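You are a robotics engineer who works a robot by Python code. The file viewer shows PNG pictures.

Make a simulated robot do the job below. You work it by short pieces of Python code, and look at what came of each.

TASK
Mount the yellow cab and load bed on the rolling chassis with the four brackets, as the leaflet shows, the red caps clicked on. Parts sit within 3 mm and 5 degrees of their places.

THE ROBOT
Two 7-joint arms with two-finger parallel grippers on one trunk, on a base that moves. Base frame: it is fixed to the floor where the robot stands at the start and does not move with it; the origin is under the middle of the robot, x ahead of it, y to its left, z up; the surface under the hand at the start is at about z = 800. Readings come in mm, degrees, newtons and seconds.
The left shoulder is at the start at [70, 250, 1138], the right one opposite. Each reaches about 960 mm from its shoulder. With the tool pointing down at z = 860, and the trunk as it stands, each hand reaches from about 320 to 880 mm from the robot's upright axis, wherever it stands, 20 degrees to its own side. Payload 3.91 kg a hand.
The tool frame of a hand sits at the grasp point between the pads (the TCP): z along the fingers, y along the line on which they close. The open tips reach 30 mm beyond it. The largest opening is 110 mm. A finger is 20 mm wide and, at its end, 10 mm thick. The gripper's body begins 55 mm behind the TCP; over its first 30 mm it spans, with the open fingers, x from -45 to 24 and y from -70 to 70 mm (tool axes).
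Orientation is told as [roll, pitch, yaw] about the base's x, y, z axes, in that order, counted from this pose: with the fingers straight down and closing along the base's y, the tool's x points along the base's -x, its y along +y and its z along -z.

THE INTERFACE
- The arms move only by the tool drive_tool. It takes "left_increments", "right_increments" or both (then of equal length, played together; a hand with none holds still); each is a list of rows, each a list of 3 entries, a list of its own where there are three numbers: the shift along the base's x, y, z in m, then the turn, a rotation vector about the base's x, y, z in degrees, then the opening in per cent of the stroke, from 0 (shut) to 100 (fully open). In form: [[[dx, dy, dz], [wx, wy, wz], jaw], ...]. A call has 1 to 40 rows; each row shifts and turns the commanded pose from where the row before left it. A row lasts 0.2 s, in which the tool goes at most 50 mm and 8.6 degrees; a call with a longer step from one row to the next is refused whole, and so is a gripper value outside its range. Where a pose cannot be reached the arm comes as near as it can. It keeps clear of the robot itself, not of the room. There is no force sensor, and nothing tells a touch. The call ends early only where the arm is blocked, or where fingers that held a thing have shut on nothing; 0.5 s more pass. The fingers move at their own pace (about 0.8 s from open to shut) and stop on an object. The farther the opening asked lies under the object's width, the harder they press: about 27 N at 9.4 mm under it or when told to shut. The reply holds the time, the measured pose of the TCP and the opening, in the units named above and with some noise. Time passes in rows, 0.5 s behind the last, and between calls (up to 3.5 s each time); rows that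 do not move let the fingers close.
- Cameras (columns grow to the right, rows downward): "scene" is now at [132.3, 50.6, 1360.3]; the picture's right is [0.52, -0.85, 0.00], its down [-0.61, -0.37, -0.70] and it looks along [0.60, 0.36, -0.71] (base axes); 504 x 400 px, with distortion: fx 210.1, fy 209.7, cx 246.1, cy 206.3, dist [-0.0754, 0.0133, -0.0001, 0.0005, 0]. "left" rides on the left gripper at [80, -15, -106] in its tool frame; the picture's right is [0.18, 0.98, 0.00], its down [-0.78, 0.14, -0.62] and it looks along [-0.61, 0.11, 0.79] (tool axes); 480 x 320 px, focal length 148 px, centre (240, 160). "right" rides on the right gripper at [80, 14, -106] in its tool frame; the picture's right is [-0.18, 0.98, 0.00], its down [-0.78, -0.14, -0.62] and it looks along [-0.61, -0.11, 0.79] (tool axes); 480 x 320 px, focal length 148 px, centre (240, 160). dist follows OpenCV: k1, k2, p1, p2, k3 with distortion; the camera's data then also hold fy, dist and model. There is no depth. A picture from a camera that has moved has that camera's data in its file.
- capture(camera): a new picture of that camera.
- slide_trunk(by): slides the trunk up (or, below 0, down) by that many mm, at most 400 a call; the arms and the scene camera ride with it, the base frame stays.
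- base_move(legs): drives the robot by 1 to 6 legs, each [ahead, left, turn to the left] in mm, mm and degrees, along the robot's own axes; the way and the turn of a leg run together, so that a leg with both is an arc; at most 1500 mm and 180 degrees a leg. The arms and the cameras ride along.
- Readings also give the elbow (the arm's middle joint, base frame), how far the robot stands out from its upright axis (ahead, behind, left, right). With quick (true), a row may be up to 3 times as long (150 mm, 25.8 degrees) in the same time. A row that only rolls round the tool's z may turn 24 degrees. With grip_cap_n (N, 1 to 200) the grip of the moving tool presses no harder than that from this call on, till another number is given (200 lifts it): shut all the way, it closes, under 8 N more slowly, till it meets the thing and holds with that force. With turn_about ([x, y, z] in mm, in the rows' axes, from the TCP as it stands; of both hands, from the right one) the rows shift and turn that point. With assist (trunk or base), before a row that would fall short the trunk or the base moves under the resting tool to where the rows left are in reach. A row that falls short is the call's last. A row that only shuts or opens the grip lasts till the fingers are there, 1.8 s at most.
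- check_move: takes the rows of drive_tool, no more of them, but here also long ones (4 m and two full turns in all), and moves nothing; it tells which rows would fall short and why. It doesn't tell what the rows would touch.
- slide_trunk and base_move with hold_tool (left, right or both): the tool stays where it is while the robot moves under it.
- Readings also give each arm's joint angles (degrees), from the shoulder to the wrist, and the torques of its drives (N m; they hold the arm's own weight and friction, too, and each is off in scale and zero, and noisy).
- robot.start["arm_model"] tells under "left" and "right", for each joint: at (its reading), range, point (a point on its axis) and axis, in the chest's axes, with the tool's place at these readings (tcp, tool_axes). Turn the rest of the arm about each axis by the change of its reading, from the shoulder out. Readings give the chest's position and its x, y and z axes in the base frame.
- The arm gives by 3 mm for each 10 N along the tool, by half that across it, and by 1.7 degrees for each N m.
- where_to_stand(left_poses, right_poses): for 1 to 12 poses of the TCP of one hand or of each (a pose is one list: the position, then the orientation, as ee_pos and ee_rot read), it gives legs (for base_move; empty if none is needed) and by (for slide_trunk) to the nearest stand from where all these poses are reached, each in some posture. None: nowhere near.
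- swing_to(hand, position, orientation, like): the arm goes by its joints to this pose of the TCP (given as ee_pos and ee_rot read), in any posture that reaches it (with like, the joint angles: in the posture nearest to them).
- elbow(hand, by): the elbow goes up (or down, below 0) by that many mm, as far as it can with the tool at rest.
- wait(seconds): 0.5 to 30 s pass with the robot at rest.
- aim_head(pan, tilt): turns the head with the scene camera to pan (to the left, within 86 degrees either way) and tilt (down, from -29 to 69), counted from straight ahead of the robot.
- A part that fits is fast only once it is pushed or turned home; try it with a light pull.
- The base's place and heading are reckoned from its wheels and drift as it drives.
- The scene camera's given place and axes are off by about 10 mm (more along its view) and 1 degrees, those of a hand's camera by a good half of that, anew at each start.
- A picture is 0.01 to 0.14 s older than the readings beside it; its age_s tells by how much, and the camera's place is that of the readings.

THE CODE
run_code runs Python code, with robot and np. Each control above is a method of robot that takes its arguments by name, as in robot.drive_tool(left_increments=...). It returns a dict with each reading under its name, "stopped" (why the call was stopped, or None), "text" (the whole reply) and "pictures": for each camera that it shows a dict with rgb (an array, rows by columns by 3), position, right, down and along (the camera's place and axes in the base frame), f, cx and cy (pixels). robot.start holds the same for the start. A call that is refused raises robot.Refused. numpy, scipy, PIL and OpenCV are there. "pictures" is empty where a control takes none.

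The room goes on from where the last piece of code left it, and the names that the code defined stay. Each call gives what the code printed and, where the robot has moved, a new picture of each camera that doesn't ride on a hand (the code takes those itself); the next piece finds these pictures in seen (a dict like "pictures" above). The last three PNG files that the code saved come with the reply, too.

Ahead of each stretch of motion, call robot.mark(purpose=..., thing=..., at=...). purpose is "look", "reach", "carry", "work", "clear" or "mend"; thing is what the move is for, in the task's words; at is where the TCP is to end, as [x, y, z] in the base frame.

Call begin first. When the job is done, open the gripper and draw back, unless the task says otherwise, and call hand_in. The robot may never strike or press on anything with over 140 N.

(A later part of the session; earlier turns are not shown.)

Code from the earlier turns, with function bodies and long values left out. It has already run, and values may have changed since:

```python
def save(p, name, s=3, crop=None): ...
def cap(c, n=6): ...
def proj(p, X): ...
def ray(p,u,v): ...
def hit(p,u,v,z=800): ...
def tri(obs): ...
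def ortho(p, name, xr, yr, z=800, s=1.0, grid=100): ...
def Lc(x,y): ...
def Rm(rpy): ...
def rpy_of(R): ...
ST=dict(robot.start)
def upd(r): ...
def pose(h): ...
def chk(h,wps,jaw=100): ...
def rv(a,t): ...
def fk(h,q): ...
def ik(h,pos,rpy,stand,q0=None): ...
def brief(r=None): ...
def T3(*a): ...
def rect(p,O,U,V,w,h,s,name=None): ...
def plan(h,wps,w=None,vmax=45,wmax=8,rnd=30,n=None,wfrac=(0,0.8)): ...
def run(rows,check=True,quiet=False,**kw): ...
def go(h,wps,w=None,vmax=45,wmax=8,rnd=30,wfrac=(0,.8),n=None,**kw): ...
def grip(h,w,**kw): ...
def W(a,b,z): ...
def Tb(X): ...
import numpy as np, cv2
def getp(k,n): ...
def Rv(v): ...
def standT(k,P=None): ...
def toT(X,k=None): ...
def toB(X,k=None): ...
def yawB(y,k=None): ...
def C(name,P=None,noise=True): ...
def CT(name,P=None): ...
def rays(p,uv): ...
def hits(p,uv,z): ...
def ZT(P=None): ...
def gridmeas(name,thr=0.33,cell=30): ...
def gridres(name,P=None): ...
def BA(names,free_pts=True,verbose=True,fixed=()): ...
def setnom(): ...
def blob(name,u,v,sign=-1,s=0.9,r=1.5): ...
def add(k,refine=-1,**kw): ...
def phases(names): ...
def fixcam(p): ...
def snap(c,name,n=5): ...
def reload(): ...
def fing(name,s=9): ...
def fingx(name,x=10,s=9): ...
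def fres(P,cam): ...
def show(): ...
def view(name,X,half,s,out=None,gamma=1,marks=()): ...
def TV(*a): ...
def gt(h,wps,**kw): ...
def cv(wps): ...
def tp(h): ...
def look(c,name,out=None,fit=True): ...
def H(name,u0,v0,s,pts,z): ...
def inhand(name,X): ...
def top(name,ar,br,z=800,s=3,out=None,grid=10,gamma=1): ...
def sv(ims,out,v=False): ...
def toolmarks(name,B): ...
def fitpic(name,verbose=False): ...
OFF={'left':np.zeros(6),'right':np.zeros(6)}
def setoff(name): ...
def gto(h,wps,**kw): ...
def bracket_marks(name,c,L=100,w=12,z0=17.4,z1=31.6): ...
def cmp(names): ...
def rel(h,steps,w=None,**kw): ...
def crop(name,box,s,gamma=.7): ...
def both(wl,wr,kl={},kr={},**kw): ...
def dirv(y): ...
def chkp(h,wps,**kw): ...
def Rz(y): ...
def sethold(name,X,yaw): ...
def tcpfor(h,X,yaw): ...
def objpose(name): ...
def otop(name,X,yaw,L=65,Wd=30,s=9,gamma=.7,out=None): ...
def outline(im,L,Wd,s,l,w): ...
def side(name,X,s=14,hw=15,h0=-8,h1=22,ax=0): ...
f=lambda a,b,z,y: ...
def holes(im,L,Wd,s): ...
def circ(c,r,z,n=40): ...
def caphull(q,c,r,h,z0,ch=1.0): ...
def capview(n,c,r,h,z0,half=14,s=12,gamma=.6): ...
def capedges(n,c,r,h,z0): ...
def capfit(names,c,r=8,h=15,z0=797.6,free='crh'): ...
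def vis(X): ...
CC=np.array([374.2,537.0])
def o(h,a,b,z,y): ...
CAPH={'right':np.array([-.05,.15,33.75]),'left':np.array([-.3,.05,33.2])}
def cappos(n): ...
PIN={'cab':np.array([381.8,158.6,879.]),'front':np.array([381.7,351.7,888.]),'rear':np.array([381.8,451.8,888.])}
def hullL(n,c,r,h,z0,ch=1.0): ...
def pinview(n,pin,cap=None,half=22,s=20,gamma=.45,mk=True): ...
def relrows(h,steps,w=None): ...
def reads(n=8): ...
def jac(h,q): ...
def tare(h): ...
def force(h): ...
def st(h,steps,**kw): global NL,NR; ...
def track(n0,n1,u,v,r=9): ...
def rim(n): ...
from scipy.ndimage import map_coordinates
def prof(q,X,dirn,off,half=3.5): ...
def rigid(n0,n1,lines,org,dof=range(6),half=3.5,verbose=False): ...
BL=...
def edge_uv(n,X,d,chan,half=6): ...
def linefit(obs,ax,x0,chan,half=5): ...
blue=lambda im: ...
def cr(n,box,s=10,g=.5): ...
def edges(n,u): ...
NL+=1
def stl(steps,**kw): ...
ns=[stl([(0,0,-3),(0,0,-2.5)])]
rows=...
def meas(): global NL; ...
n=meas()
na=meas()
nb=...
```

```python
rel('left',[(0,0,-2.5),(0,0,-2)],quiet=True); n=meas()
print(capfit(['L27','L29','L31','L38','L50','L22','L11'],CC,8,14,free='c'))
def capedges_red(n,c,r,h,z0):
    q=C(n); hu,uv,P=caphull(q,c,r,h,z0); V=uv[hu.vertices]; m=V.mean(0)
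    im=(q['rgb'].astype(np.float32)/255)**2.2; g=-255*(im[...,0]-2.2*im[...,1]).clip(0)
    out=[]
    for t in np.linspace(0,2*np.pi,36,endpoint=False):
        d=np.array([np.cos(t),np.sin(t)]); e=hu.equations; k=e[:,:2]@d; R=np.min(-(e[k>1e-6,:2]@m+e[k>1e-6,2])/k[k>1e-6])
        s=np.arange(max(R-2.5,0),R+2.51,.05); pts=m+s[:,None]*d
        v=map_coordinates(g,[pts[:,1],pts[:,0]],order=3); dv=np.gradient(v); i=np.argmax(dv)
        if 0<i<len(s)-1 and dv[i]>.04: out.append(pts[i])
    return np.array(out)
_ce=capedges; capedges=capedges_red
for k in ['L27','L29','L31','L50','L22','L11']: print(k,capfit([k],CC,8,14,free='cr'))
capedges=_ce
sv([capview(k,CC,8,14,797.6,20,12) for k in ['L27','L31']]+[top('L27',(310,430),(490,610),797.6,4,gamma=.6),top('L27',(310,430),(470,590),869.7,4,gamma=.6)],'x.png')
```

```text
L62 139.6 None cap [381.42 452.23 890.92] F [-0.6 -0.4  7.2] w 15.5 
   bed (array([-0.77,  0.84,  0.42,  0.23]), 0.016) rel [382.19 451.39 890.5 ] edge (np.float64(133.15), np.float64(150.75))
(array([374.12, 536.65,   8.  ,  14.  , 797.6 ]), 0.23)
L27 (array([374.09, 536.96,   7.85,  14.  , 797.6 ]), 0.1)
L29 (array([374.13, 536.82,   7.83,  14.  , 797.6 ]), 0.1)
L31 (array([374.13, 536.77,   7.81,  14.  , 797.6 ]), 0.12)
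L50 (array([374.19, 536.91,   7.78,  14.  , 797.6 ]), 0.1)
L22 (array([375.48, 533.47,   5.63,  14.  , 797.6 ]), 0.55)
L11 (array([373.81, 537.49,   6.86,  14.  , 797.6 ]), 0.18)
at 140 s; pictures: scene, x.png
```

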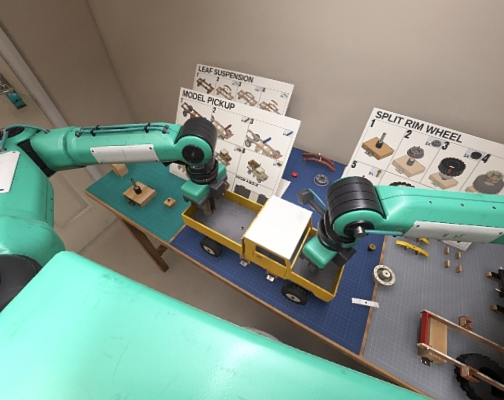

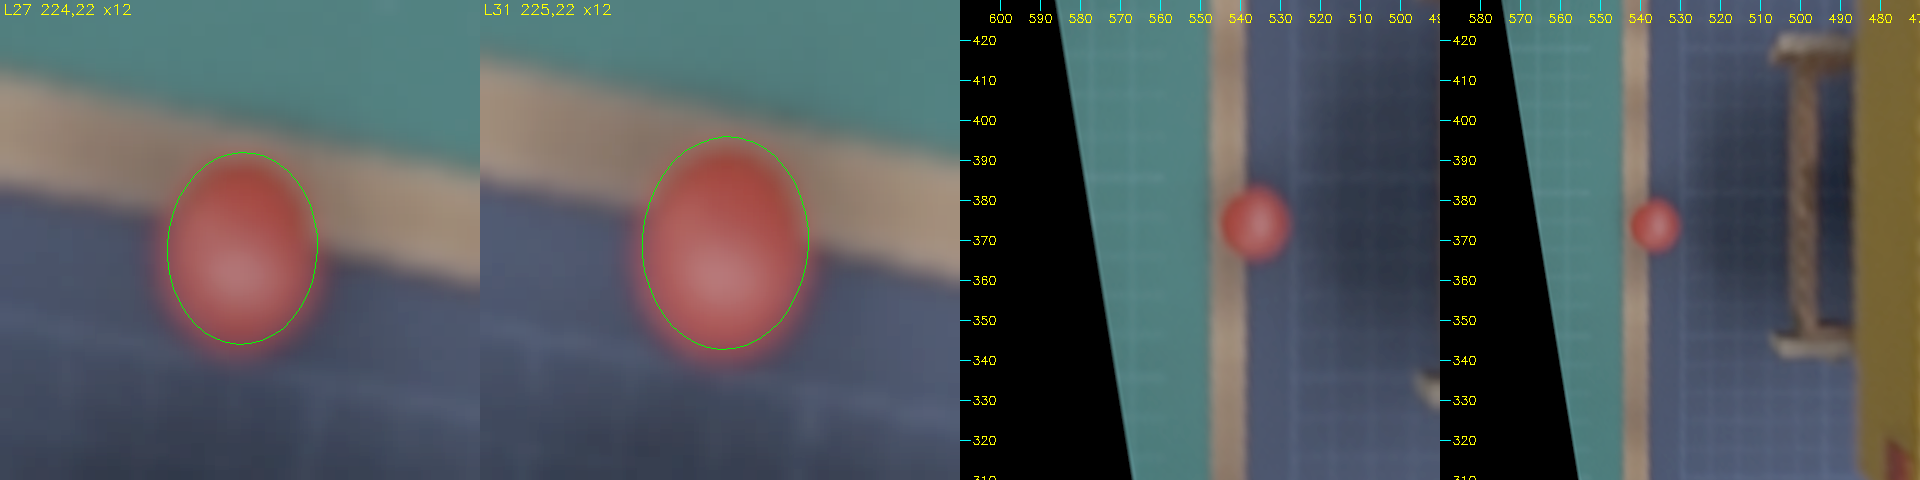

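```python
CC=np.array([374.15,536.85]); LEAN=[0,-8,-90]; dl=36.3*np.array([0,np.sin(np.radians(8)),np.cos(np.radians(8))])
setoff(n); print(OFF['left'])
robot.mark(purpose='clear',thing='red cap on the rear pin of the load bed',at=list(toB([381.5,452,975])))
run({'left':relrows('left',[(0,0,1.8),(0,0,0)],30)},quiet=True,grip_cap_n=200)
robot.mark(purpose='reach',thing='third red cap',at=list(toB(np.r_[CC,797.6]+dl)))
gto('left',[(381.5,453,982,[0,-2,-90]),(374.2,547,982,LEAN),(374.2,542,866,LEAN)],w=30,rnd=25,vmax=35)
NL+=1; n='L%d'%NL; look('left',n,'l.png'); look('scene','S32')
capedges=capedges_red; print(capfit([n],CC,8,14,free='cr')); capedges=_ce
sv([view('S32',[382,470,900],70,6)],'x.png')
```

```text
[0.38 0.36 0.02 0.   0.   0.  ]
t 143.3 stopped None chest [-15.3, 144.9, 1138.4]
  left [271.7, 599.2, 866.9] [0.1, -8.0, -79.8] w 30.3 q [69.5, 74.1, -81.3, 126.1, 84.7, -78.9, -48.9] elb [-60.5, 796.6, 1097.1] tq [12.71, 4.46, 9.04, 2.58, 0.2, -0.19, 0.08]
L63 [ 0.94  2.06  0.    0.   -0.05  0.08] n 57 med 0.12 out 0 ('TCP', array([374.1 , 542.56, 866.9 ]), array([  0.15,  -8.01, -89.95]))
S32 [-0.04 -0.15 -0.13  0.04 -0.03  0.02] n 154 med 0.17 out 0 
(array([374.09, 536.65,   7.49,  14.  , 797.6 ]), 0.13)
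at 143 s; pictures: scene, l.png, x.png
```

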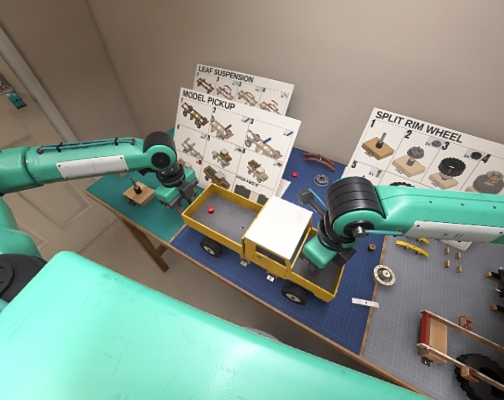

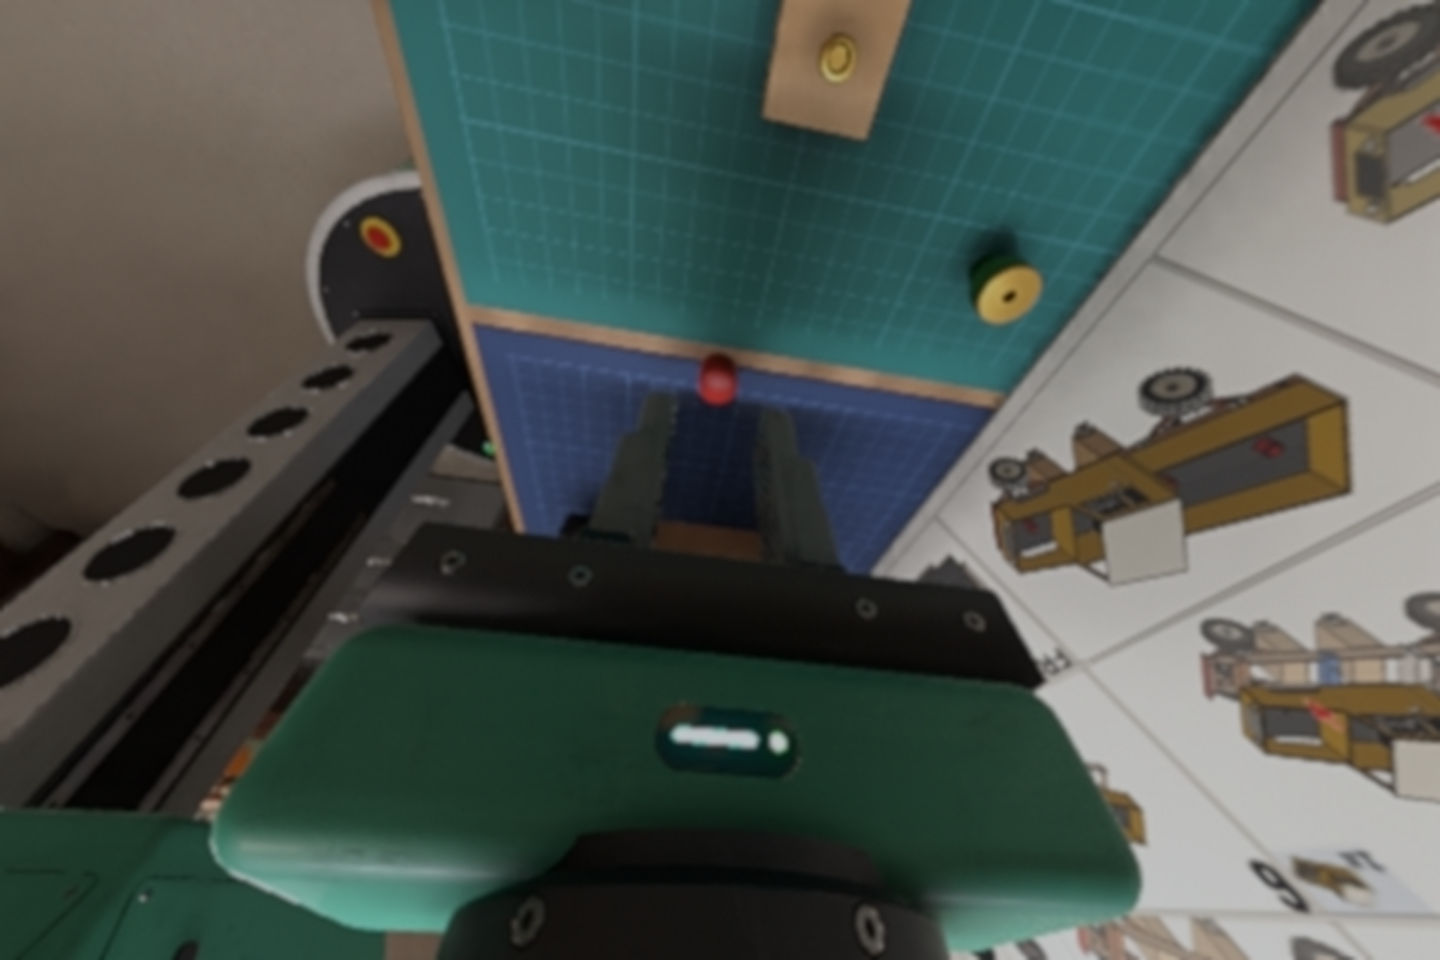

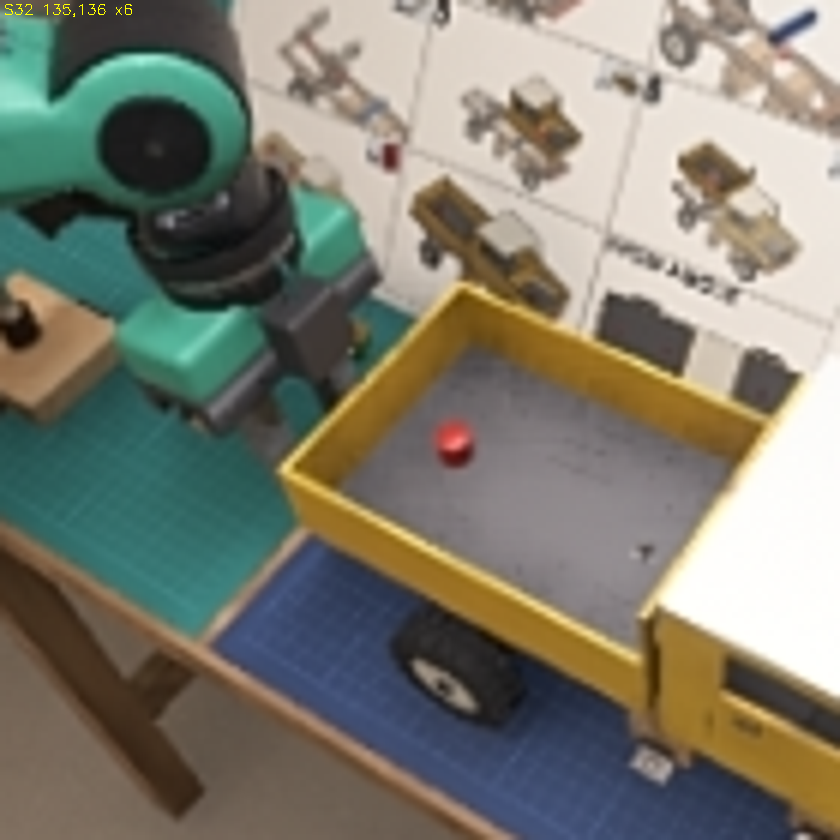

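```python
setoff(n); CC=np.array([374.1,536.75]); T=np.r_[CC,797.6]+dl
gto('left',[(T[0],T[1],T[2],LEAN)],vmax=14)
NL+=1; n='L%d'%NL; look('left',n); ih=inhand(n,np.r_[CC,797.6]); print(ih)
if abs(ih[0])<1.8 and abs(ih[1])<2 and 35<ih[2]<37.6:
    grip('left',0,grip_cap_n=200)
    NL+=1; n='L%d'%NL; look('left',n); print(inhand(n,np.r_[CC,797.6]))
sv([capview(k,CC,8,14,797.6,30,12) for k in ('L%d'%(NL-1),n)],'x.png')
```

```text
t 144.4 stopped None chest [-15.3, 144.9, 1138.3]
  left [273.9, 599.5, 832.1] [0.1, -8.0, -79.8] w 30.3 q [66.1, 73.0, -83.0, 124.4, 81.0, -75.4, -49.2] elb [-53.2, 798.1, 1086.1] tq [12.52, 5.98, 8.61, 3.38, 0.01, 0.06, 0.1]
L64 [-0.57  1.77  0.13 -0.04  0.04  0.03] n 55 med 0.10 out 0 ('TCP', array([374.78, 542.45, 832.23]), array([  0.05,  -8.04, -89.98]))
[-0.8  -0.71 35.09]
t 145.0 stopped None chest [-15.3, 144.9, 1138.4]
  left [273.8, 599.9, 832.1] [0.0, -8.1, -79.8] w 14.8 q [66.1, 73.1, -83.0, 124.4, 81.1, -75.3, -49.4] elb [-53.2, 798.1, 1086.1] tq [12.18, 6.31, 8.51, 2.9, 0.13, -0.07, 0.08]
L65 [-0.52  1.83  0.11 -0.01 -0.01  0.05] n 49 med 0.10 out 0 ('TCP', array([374.82, 542.9 , 832.21]), array([  0.01,  -8.12, -89.97]))
[-1.21 -0.73 35.13]
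at 145 s; pictures: scene, x.png
```

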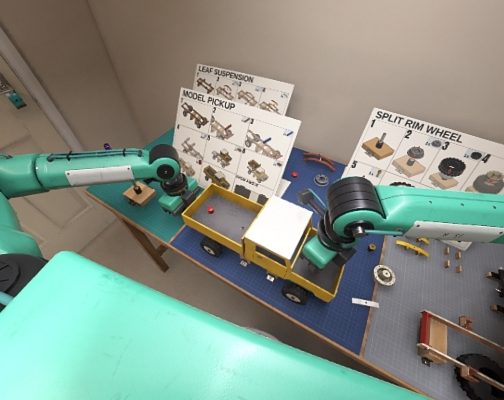

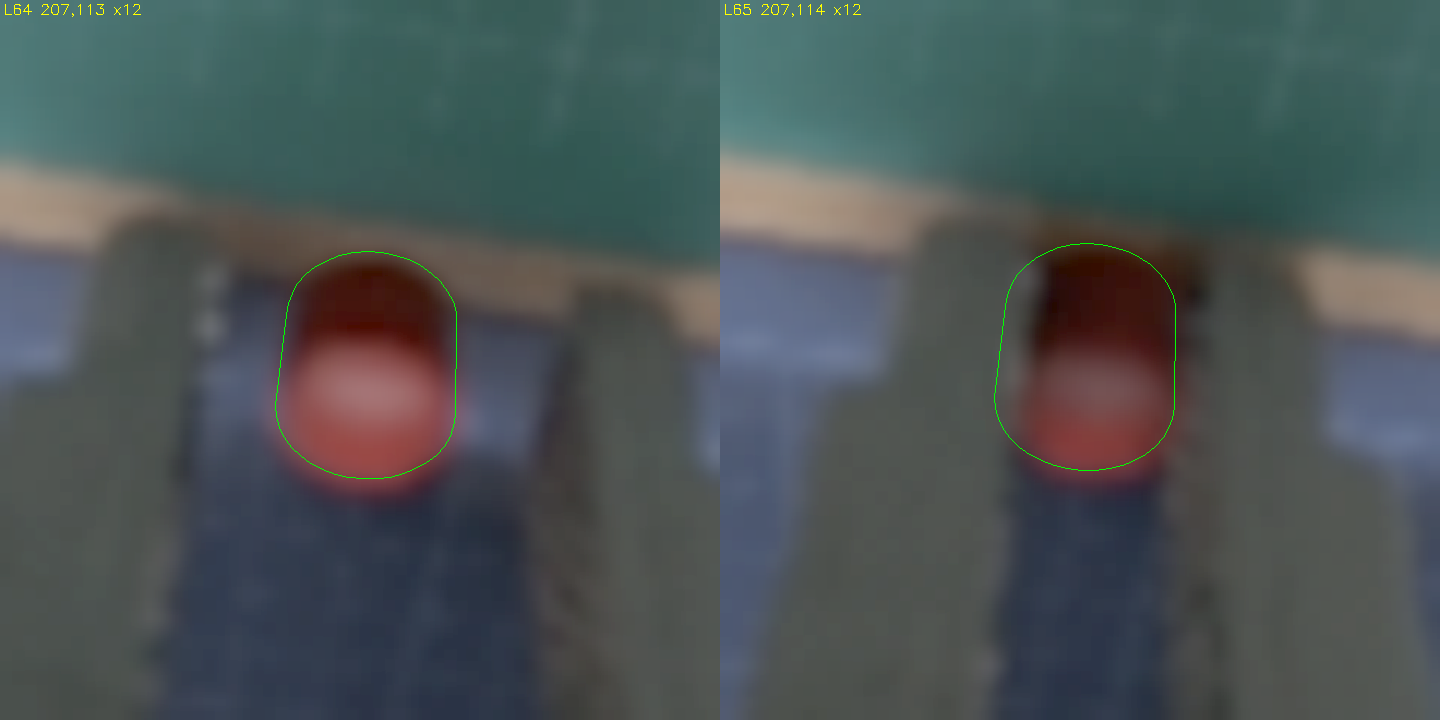

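```python
CAPH['left']=np.array([-1.25,.05,35.13]); off=-(C(n)['RT']@CAPH['left']); print(off)
OFF['left']=np.array([.1,.9,0,0,0,0]); PIN['front']=np.array([381.8,351.8,888.3])
T=PIN['front']+[0,0,19]+off
robot.mark(purpose='carry',thing='third red cap',at=list(toB(PIN['front']+off)))
gto('left',[(375.4,543,982,LEAN),(T[0],T[1],982,LEAN),(T[0],T[1],T[2],LEAN)],rnd=25,vmax=35)
NL+=1; n='L%d'%NL; look('left',n,'l.png'); look('scene','S33'); print(cappos(n)); tare('left')
sv([pinview(n,'front',cappos(n),20,20),pinview('S33','front',cappos(n),20,20)],'x.png')
```

```text
[-0.06  6.2  34.6 ]
t 147.8 stopped None chest [-14.1, 145.5, 1135.7]
  left [313.1, 418.2, 941.8] [0.0, -8.1, -79.7] w 14.8 q [79.1, 47.3, -79.1, 132.6, 88.3, -89.3, -15.7] elb [125.4, 764.4, 1087.0] tq [17.05, 1.5, 8.6, 2.27, 0.04, 0.04, -0.04]
L66 [ 0.41  0.21  0.19  0.01 -0.04  0.02] n 11 med 0.23 out 0 ('TCP', array([381.89, 355.36, 941.99]), array([  0.05,  -8.09, -89.9 ]))
S33 [ 0.18 -0.05 -0.16  0.03 -0.03  0.01] n 160 med 0.21 out 0 
[381.98 349.18 907.38]
at 148 s; pictures: scene, l.png, x.png
```

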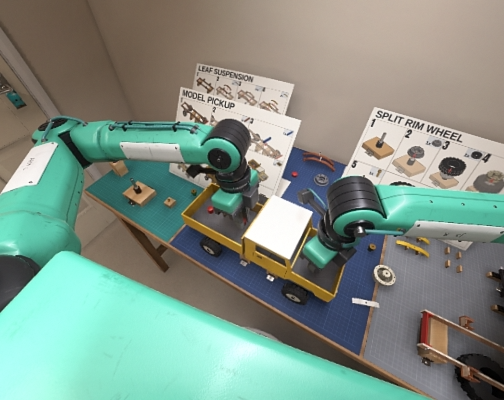

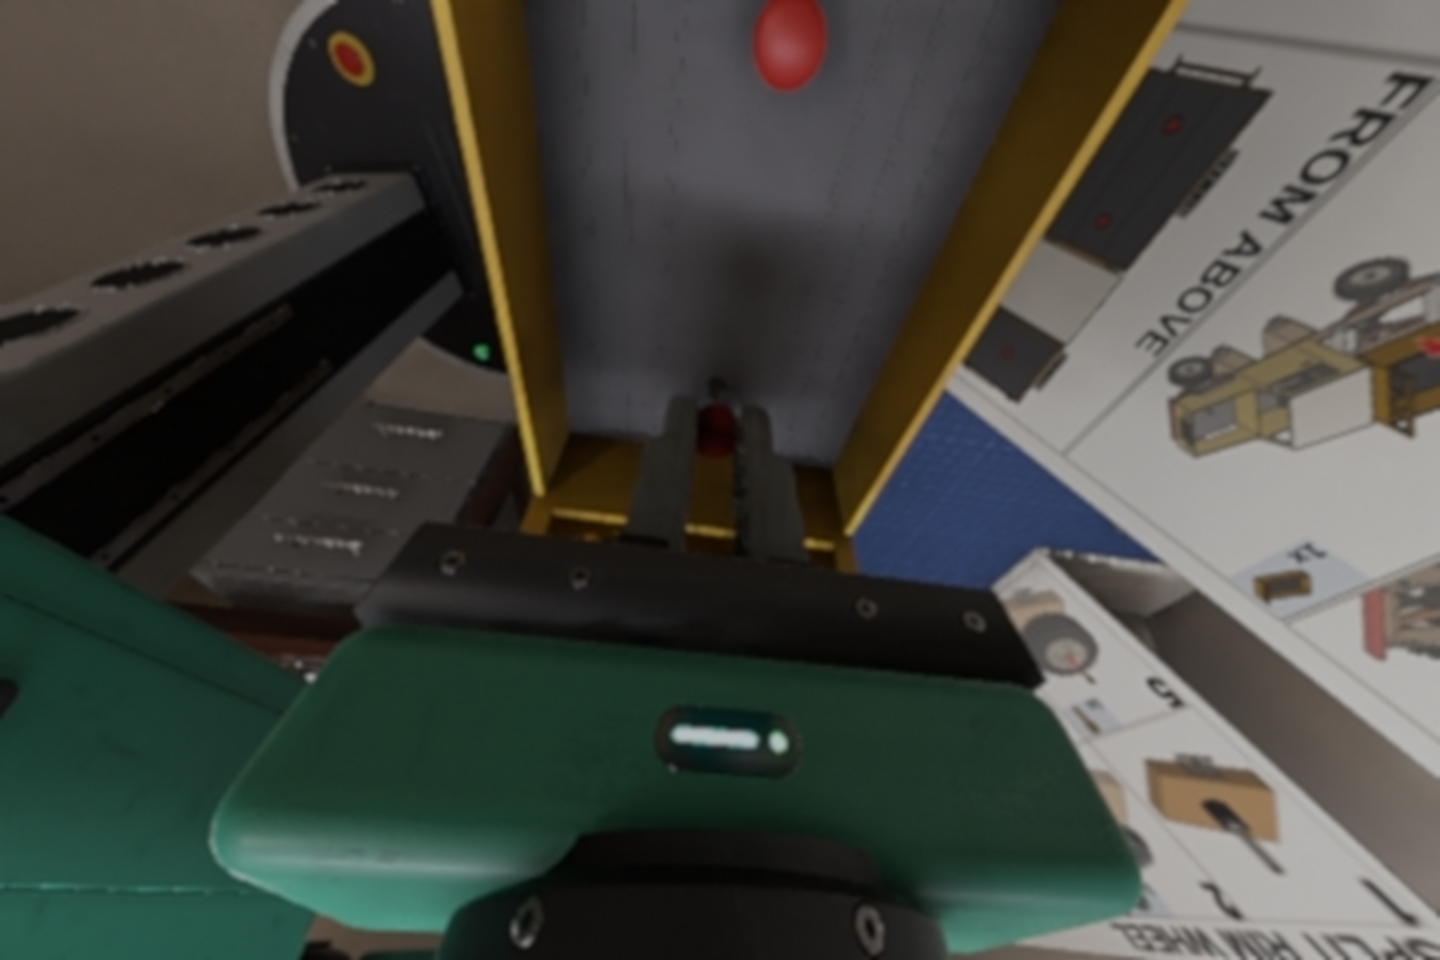

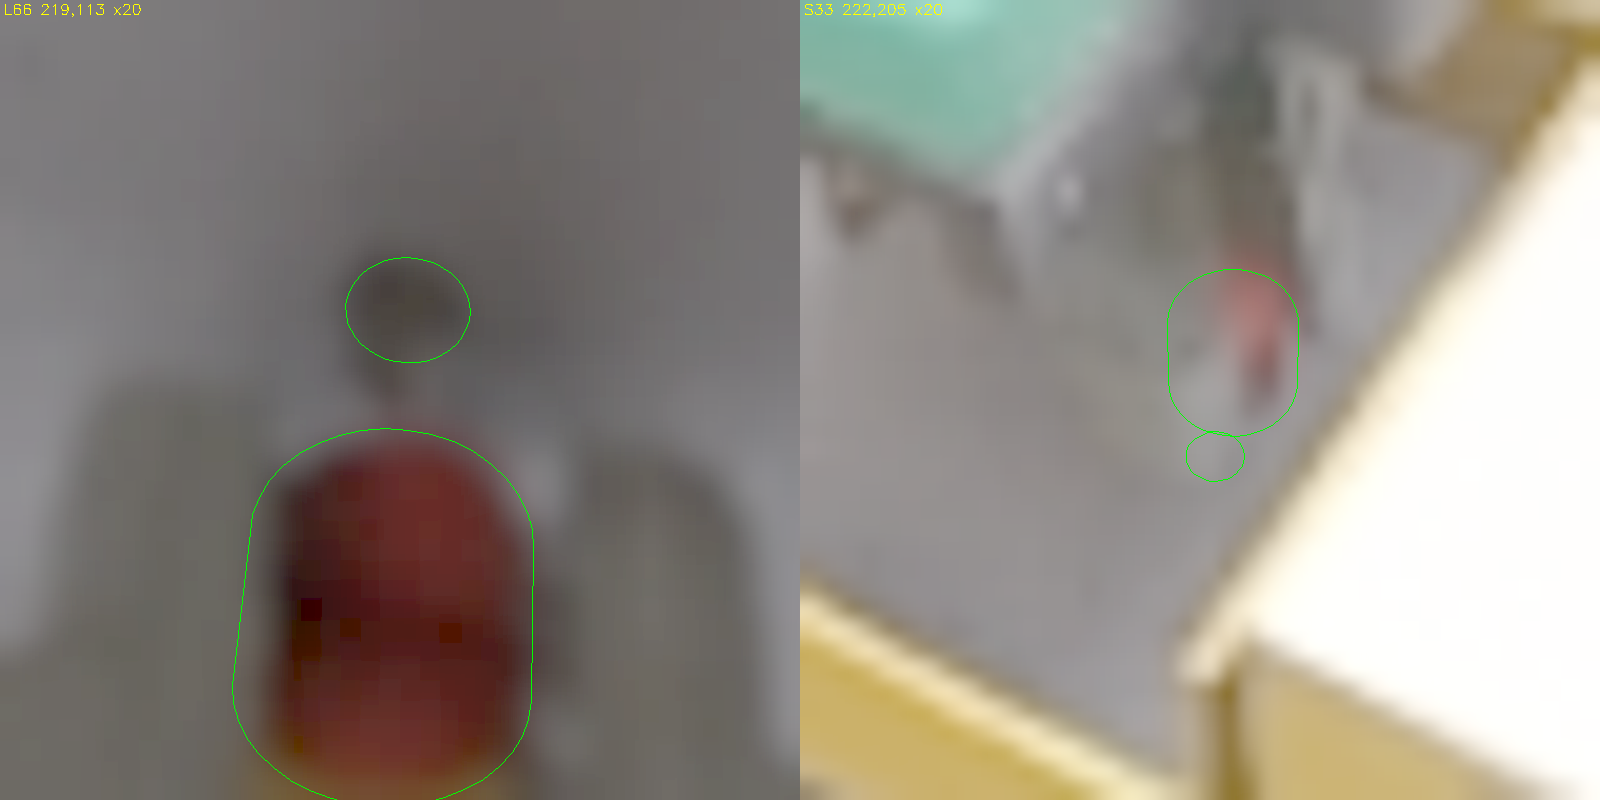

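```python
capedges=capedges_red; print(capfit(['L66'],[381.8,451.9],8,14,888.3,free='cr')); capedges=_ce
FL=[((443.5,320,926.5),(443.5,440,926.5),7),((319.5,320,926.5),(319.5,440,926.5),7),((325,316,888.3),(350,316,888.3),3),((418,316,888.3),(438,316,888.3),3),((328,314.5,926.5),(348,314.5,926.5),3)]
def rearcap(n):
    global capedges
    capedges=capedges_red
    try: return capfit([n],[381.8,451.9],8,14,888.3,free='c')[0][:2]
    except Exception: return None
    finally: capedges=_ce
def meas():
    global NL
    NL+=1; n='L%d'%NL; snap('left',n); gridmeas(n); fitpic(n); gridmeas(n); fitpic(n)
    r_=rigid('L66',n,FL,np.array([381.8,351.8,888]),dof=[0,1,2,5]); print(n,ST['t'],ST['stopped'],'cap',np.round(cappos(n),2),'F',force('left'),'w',ST['left_width'],'\n   bed',r_,'rel',np.round(cappos(n)-r_[0][:3],2),'rear cap',rearcap(n)); return n
rel('left',[(-.3,1.8,-3),(0,.6,-3.5),(0,0,-2)],quiet=True); n=meas()
sv([pinview(n,'front',cappos(n),20,20),view('L66',[382,380,900],100,4,gamma=.6,marks=[[a,b] for a,b,k in FL])],'x.png')
```

```text
(array([381.95, 451.34,   7.81,  14.  , 888.3 ]), 0.13)
L67 148.6 None cap [382.84 352.41 900.02] F [-0.2 -0.4  0.8] w 14.8 
   bed (array([ 0.76, -0.32,  0.37,  0.04]), 0.067) rel [382.08 352.73 899.65] rear cap [382.71 451.15]
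at 149 s; pictures: scene, x.png
```

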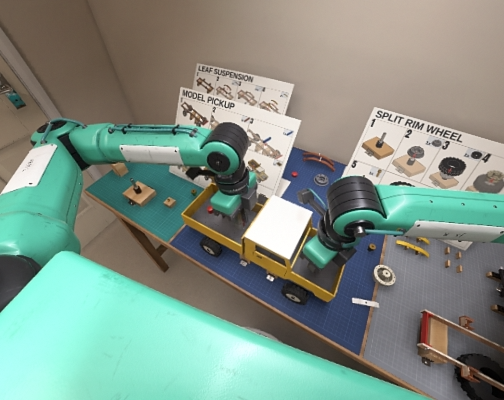

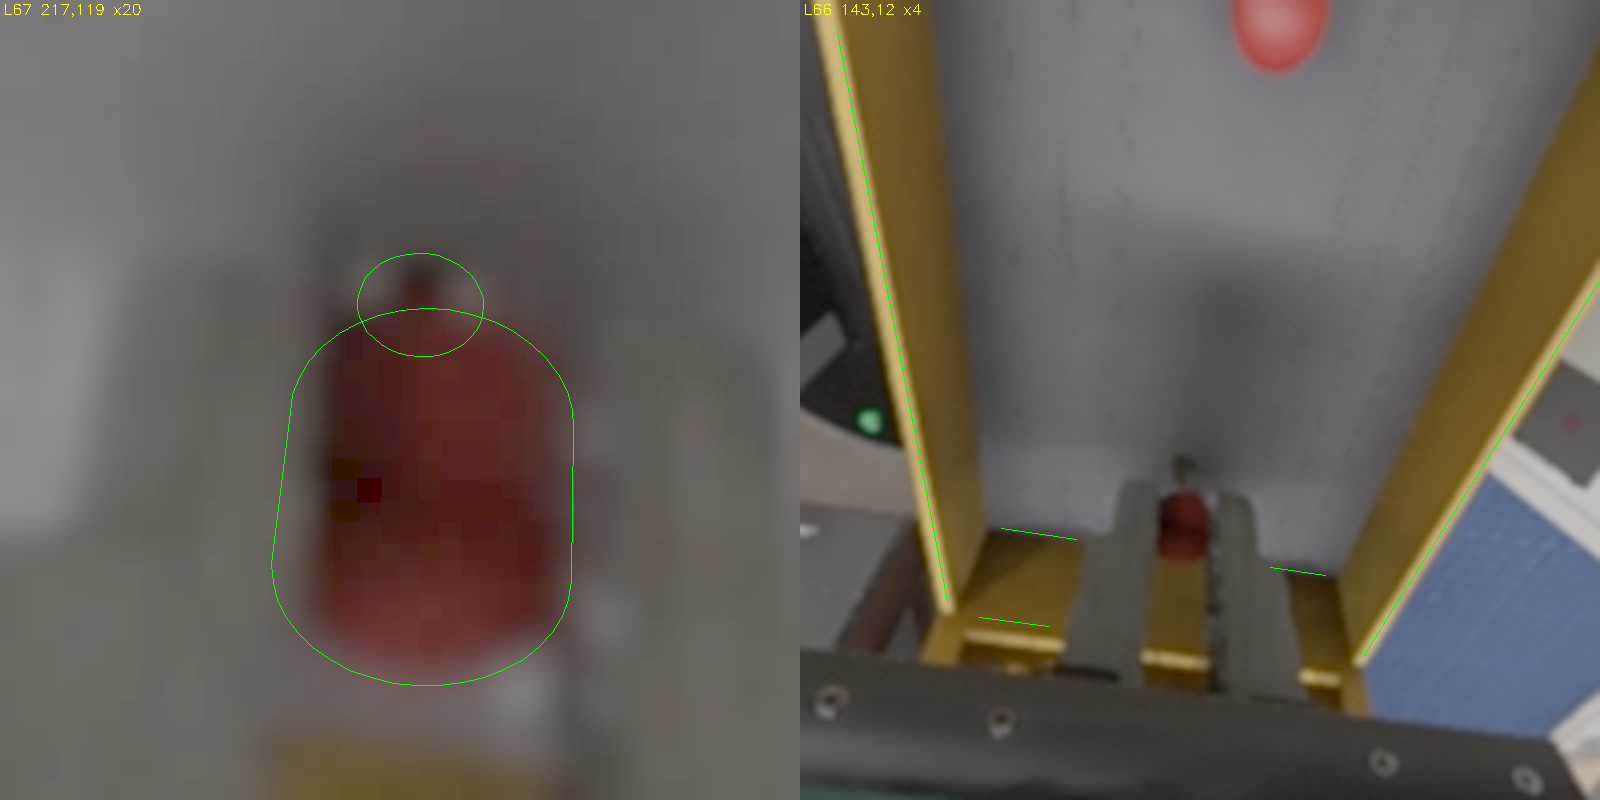

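```python
FL[-1]=((328,314.5,933),(348,314.5,933),3)
rel('left',[(-.4,-1.0,-1),(0,0,-2),(0,0,-2.5)],quiet=True); n=meas()
if force('left')[2]<4:
    rel('left',[(0,0,-3),(0,0,-3)],quiet=True); n=meas()
sv([pinview(n,'front',cappos(n),20,20)],'x.png')
```

```text
L68 149.5 None cap [381.54 351.42 893.39] F [-0.3 -0.8  1.6] w 14.8 
   bed (array([ 0.32, -0.62, -0.47,  0.08]), 0.08) rel [381.22 352.04 893.86] rear cap [382.07 450.11]
L69 150.4 None cap [380.8  350.8  887.12] F [-0.8 -1.6  1.2] w 14.8 
   bed (array([-0.21,  0.01, -0.46,  0.04]), 0.11) rel [381.01 350.79 887.58] rear cap [381.5  450.97]
at 150 s; pictures: scene, x.png
```

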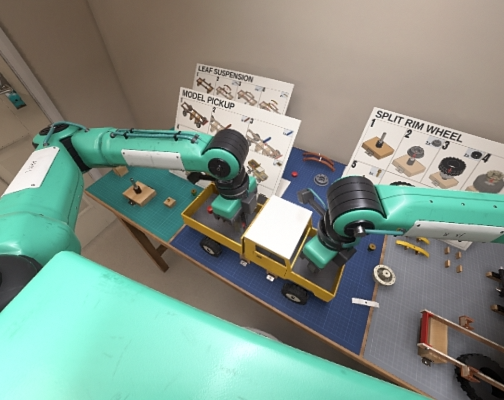

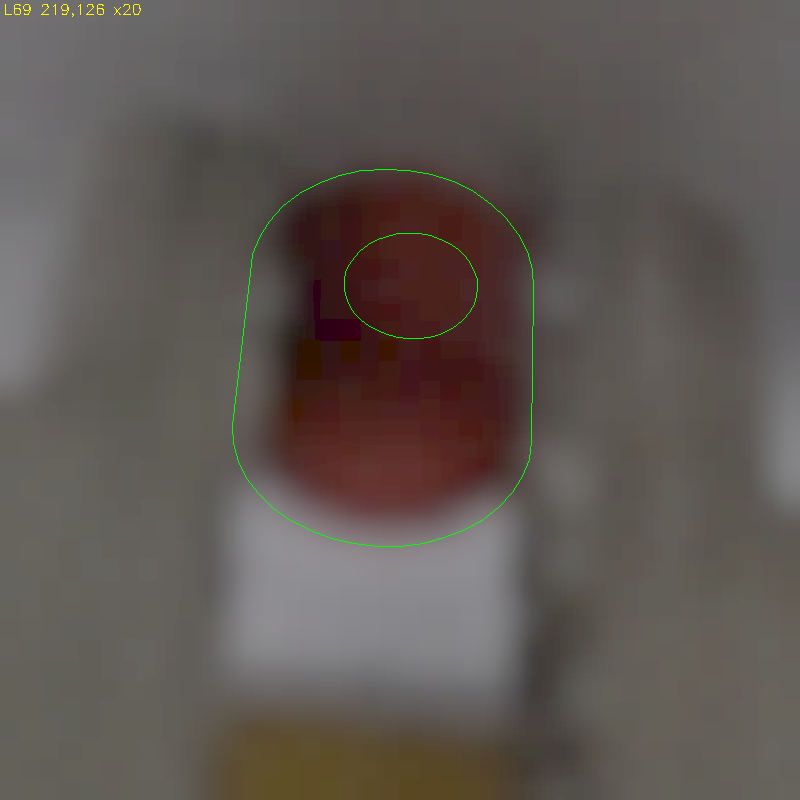

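```python
robot.mark(purpose='work',thing='red cap on the front pin of the load bed',at=list(toB([381.6,356,936])))
rows=relrows('left',[(0,0,.8),(0,0,0)],25)+relrows('left',[(.3,0,5),(.2,-.4,9),(0,-.4,6)],25)
run({'left':rows},quiet=True); n=meas()
print(capfit([n],[381.6,351.5],8,14,888.3,free='c'))
look('scene','S34')
sv([pinview(n,'front',[381.6,351.5,888.3],20,20),pinview('S34','front',[381.6,351.5,888.3],20,20)],'x.png')
```

```text
L70 152.0 None cap [381.1  350.2  909.11] F [-0.3 -0.8 -1.1] w 24.6 
   bed (array([-0.02,  0.81, -0.43,  0.04]), 0.048) rel [381.12 349.39 909.54] rear cap [381.69 451.44]
(array([381.08, 352.43,   8.  ,  14.  , 888.3 ]), 0.14)
S34 [ 0.13 -0.01 -0.28  0.02 -0.03  0.01] n 155 med 0.17 out 0
at 152 s; pictures: scene, x.png
```

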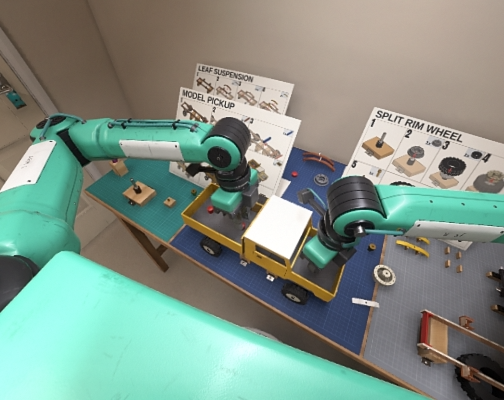

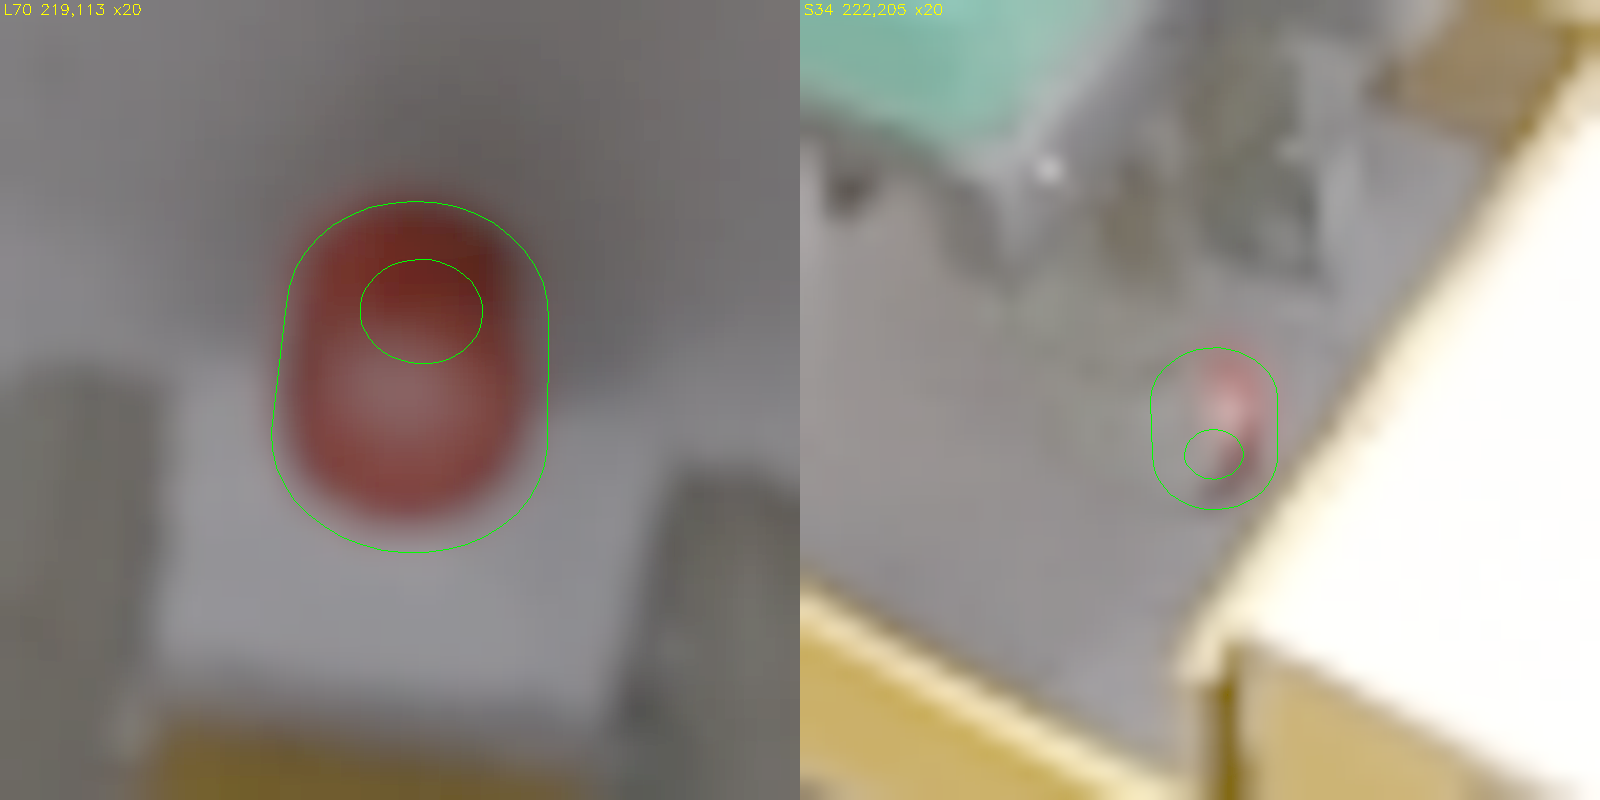

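```python
run({'left':relrows('left',[(0,0,0),(0,0,-4),(0,0,-4),(0,0,-4),(0,0,-5)],0)},quiet=True); n=meas()
F=force('left')[2]
if 10<F<40:
    d=min(9,(45-F)/2.7); rel('left',[(0,0,-d/2),(0,0,-d/2),(0,0,0)],quiet=True); n2=meas()
sv([cr(k,(222,115,260,160)) for k in (n,n2)],'x.png')
```

```text
L71 153.5 None cap [380.46 350.43 900.59] F [-1.2  2.5 26.3] w 0.2 
   bed (array([-0.32,  0.37, -0.34,  0.02]), 0.042) rel [380.78 350.06 900.93] rear cap [381.48 450.94]
L72 154.2 None cap [380.62 350.57 900.38] F [-5.4  3.3 42.3] w 0.2 
   bed (array([-0.27,  0.15, -0.31,  0.11]), 0.03) rel [380.89 350.42 900.69] rear cap [381.4  450.85]
at 154 s; pictures: scene, x.png
```

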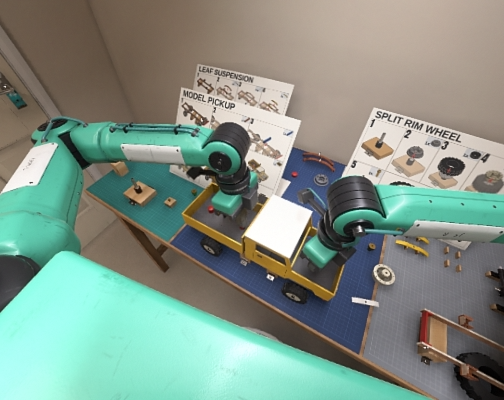

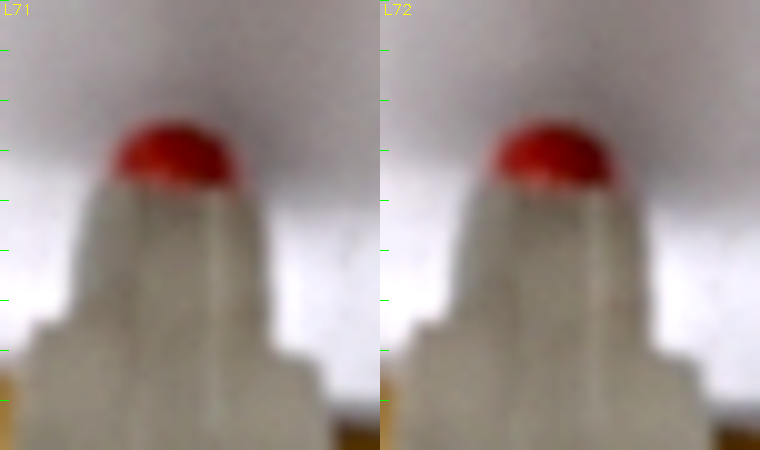

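```python
rows=relrows('left',[(0,0,6),(0,0,8),(0,0,5)])+relrows('left',[(0,0,0)],25)+relrows('left',[(.2,.5,-5),(0,0,-6),(0,0,-3.5)],25)
run({'left':rows},quiet=True); n0=meas()
if abs(cappos(n0)[2]-889.5)<2 and abs(cappos(n0)[0]-381.2)<1.5:
    grip('left',0,grip_cap_n=8,quiet=True); na=meas()
    rel('left',[(0,0,1.4),(0,0,1.4)],quiet=True); nb=meas()
    sv([cr(k,(222,115,260,160)) for k in (n0,na,nb)],'x.png'); print([edges(k,238.5) for k in (n0,na,nb)])
    print(rigid(na,nb,FL,np.array([381.8,351.8,888])))
```

```text
L73 156.1 None cap [382.17 351.44 889.09] F [-0.  -0.4 -0.2] w 25.2 
   bed (array([ 0.31,  5.15, -0.35,  0.17]), 0.089) rel [381.86 346.29 889.44] rear cap [381.78 451.38]
L74 157.3 None cap [381.88 350.63 889.04] F [-2.   0.7  3.2] w 15.3 
   bed (array([ 0.73, -0.43, -0.42,  0.3 ]), 0.055) rel [381.15 351.06 889.46] rear cap [382.09 450.35]
L75 158.0 None cap [381.77 349.82 890.37] F [-1.2  0.  -1.4] w 15.3 
   bed (array([ 0.54, -1.4 ,  0.4 ,  0.14]), 0.245) rel [381.23 351.22 889.97] rear cap [381.78 449.98]
[(np.float64(133.8), np.float64(150.9)), (np.float64(134.2), np.float64(151.2)), (np.float64(133.95), np.float64(151.25))]
(array([-0.07, -0.05,  1.41, -0.96,  0.08,  0.13]), 0.037)
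at 158 s; pictures: scene, x.png
```

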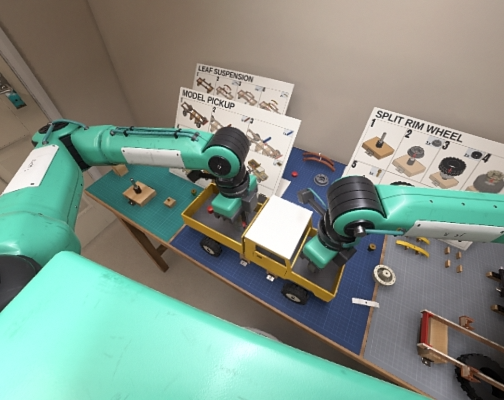

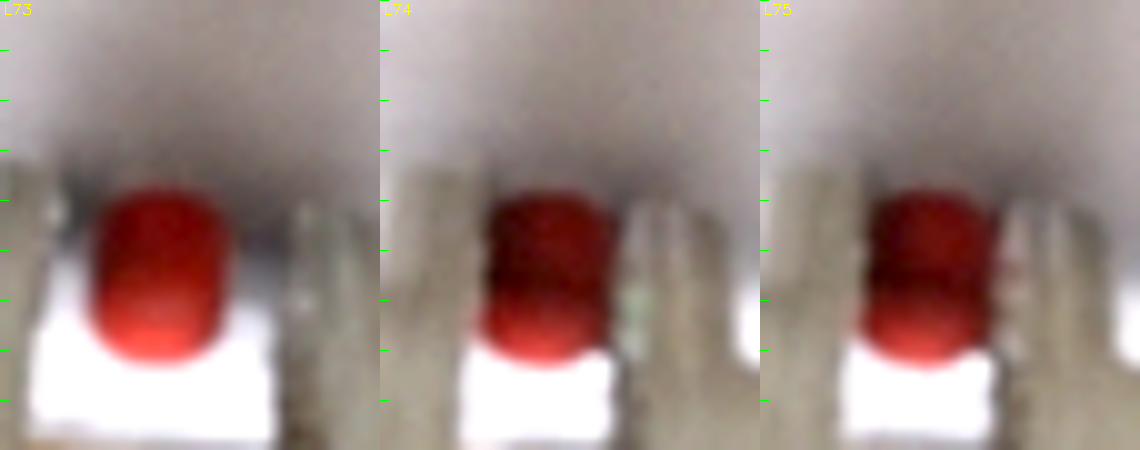

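```python
rel('left',[(0,.3,-2),(0,0,-2)],quiet=True); n=meas(); r_=rigid(na,n,FL,np.array([381.8,351.8,888])); print(r_)
if abs(r_[0][2])<.6:
    robot.mark(purpose='clear',thing='red cap on the front pin of the load bed',at=list(toB([350,620,1040])))
    run({'left':relrows('left',[(0,0,2),(0,0,0)],30)},quiet=True,grip_cap_n=200)
    gt('left',[(381.6,362,1005,LEAN),(350,620,1040,[0,0,-70])],rnd=35,vmax=40,w=60,wfrac=(.4,1))
    NL+=1; look('left','L%d'%NL); look('scene','S35')
    sv([view('S35',[382,300,900],110,6)],'x.png')
```

```text
L76 158.6 None cap [381.88 351.31 888.41] F [-0.7  0.2  5. ] w 15.3 
   bed (array([ 0.82,  0.1 , -1.08,  0.28]), 0.11) rel [381.06 351.21 889.49] rear cap [382.1  451.44]
(array([ 0.09,  0.53, -0.68, -0.03, -0.34, -0.01]), 0.03)
at 159 s; pictures: scene
```

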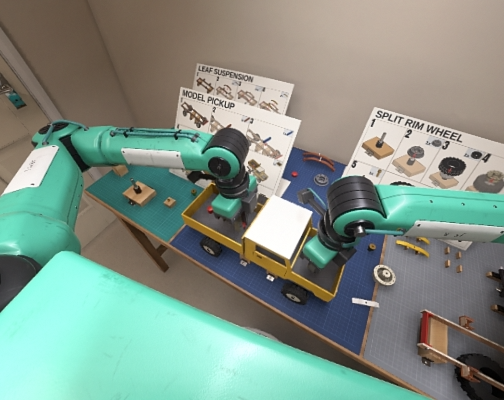

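```python
robot.mark(purpose='clear',thing='red cap on the front pin of the load bed',at=list(toB([350,620,1040])))
run({'left':relrows('left',[(0,0,2),(0,0,0)],30)},quiet=True,grip_cap_n=200)
gt('left',[(381.6,362,1005,LEAN),(350,620,1040,[0,0,-80])],rnd=35,vmax=40,w=60,wfrac=(.4,1))
NL+=1; look('left','L%d'%NL); look('scene','S35')
sv([view('S35',[382,300,900],110,6)],'x.png')
```

```text
t 161.8 stopped None chest [-16.6, 146.6, 1137.0]
  left [234.0, 673.2, 1040.7] [0.3, -0.4, -69.9] w 60.3 q [84.9, 81.5, -67.9, 124.6, 99.1, -103.8, -46.1] elb [-105.7, 796.7, 1138.3] tq [10.56, 1.07, 8.87, 0.24, 0.0, -0.25, 0.1]
L77 [ 0.72  0.55  0.81  0.02 -0.05  0.15] n 117 med 0.14 out 0 ('TCP', array([ 349.65,  620.62, 1041.51]), array([  0.35,  -0.4 , -79.97]))
S35 [-0.05 -0.1  -0.14  0.03 -0.04  0.02] n 162 med 0.20 out 0
at 162 s; pictures: scene, x.png
```

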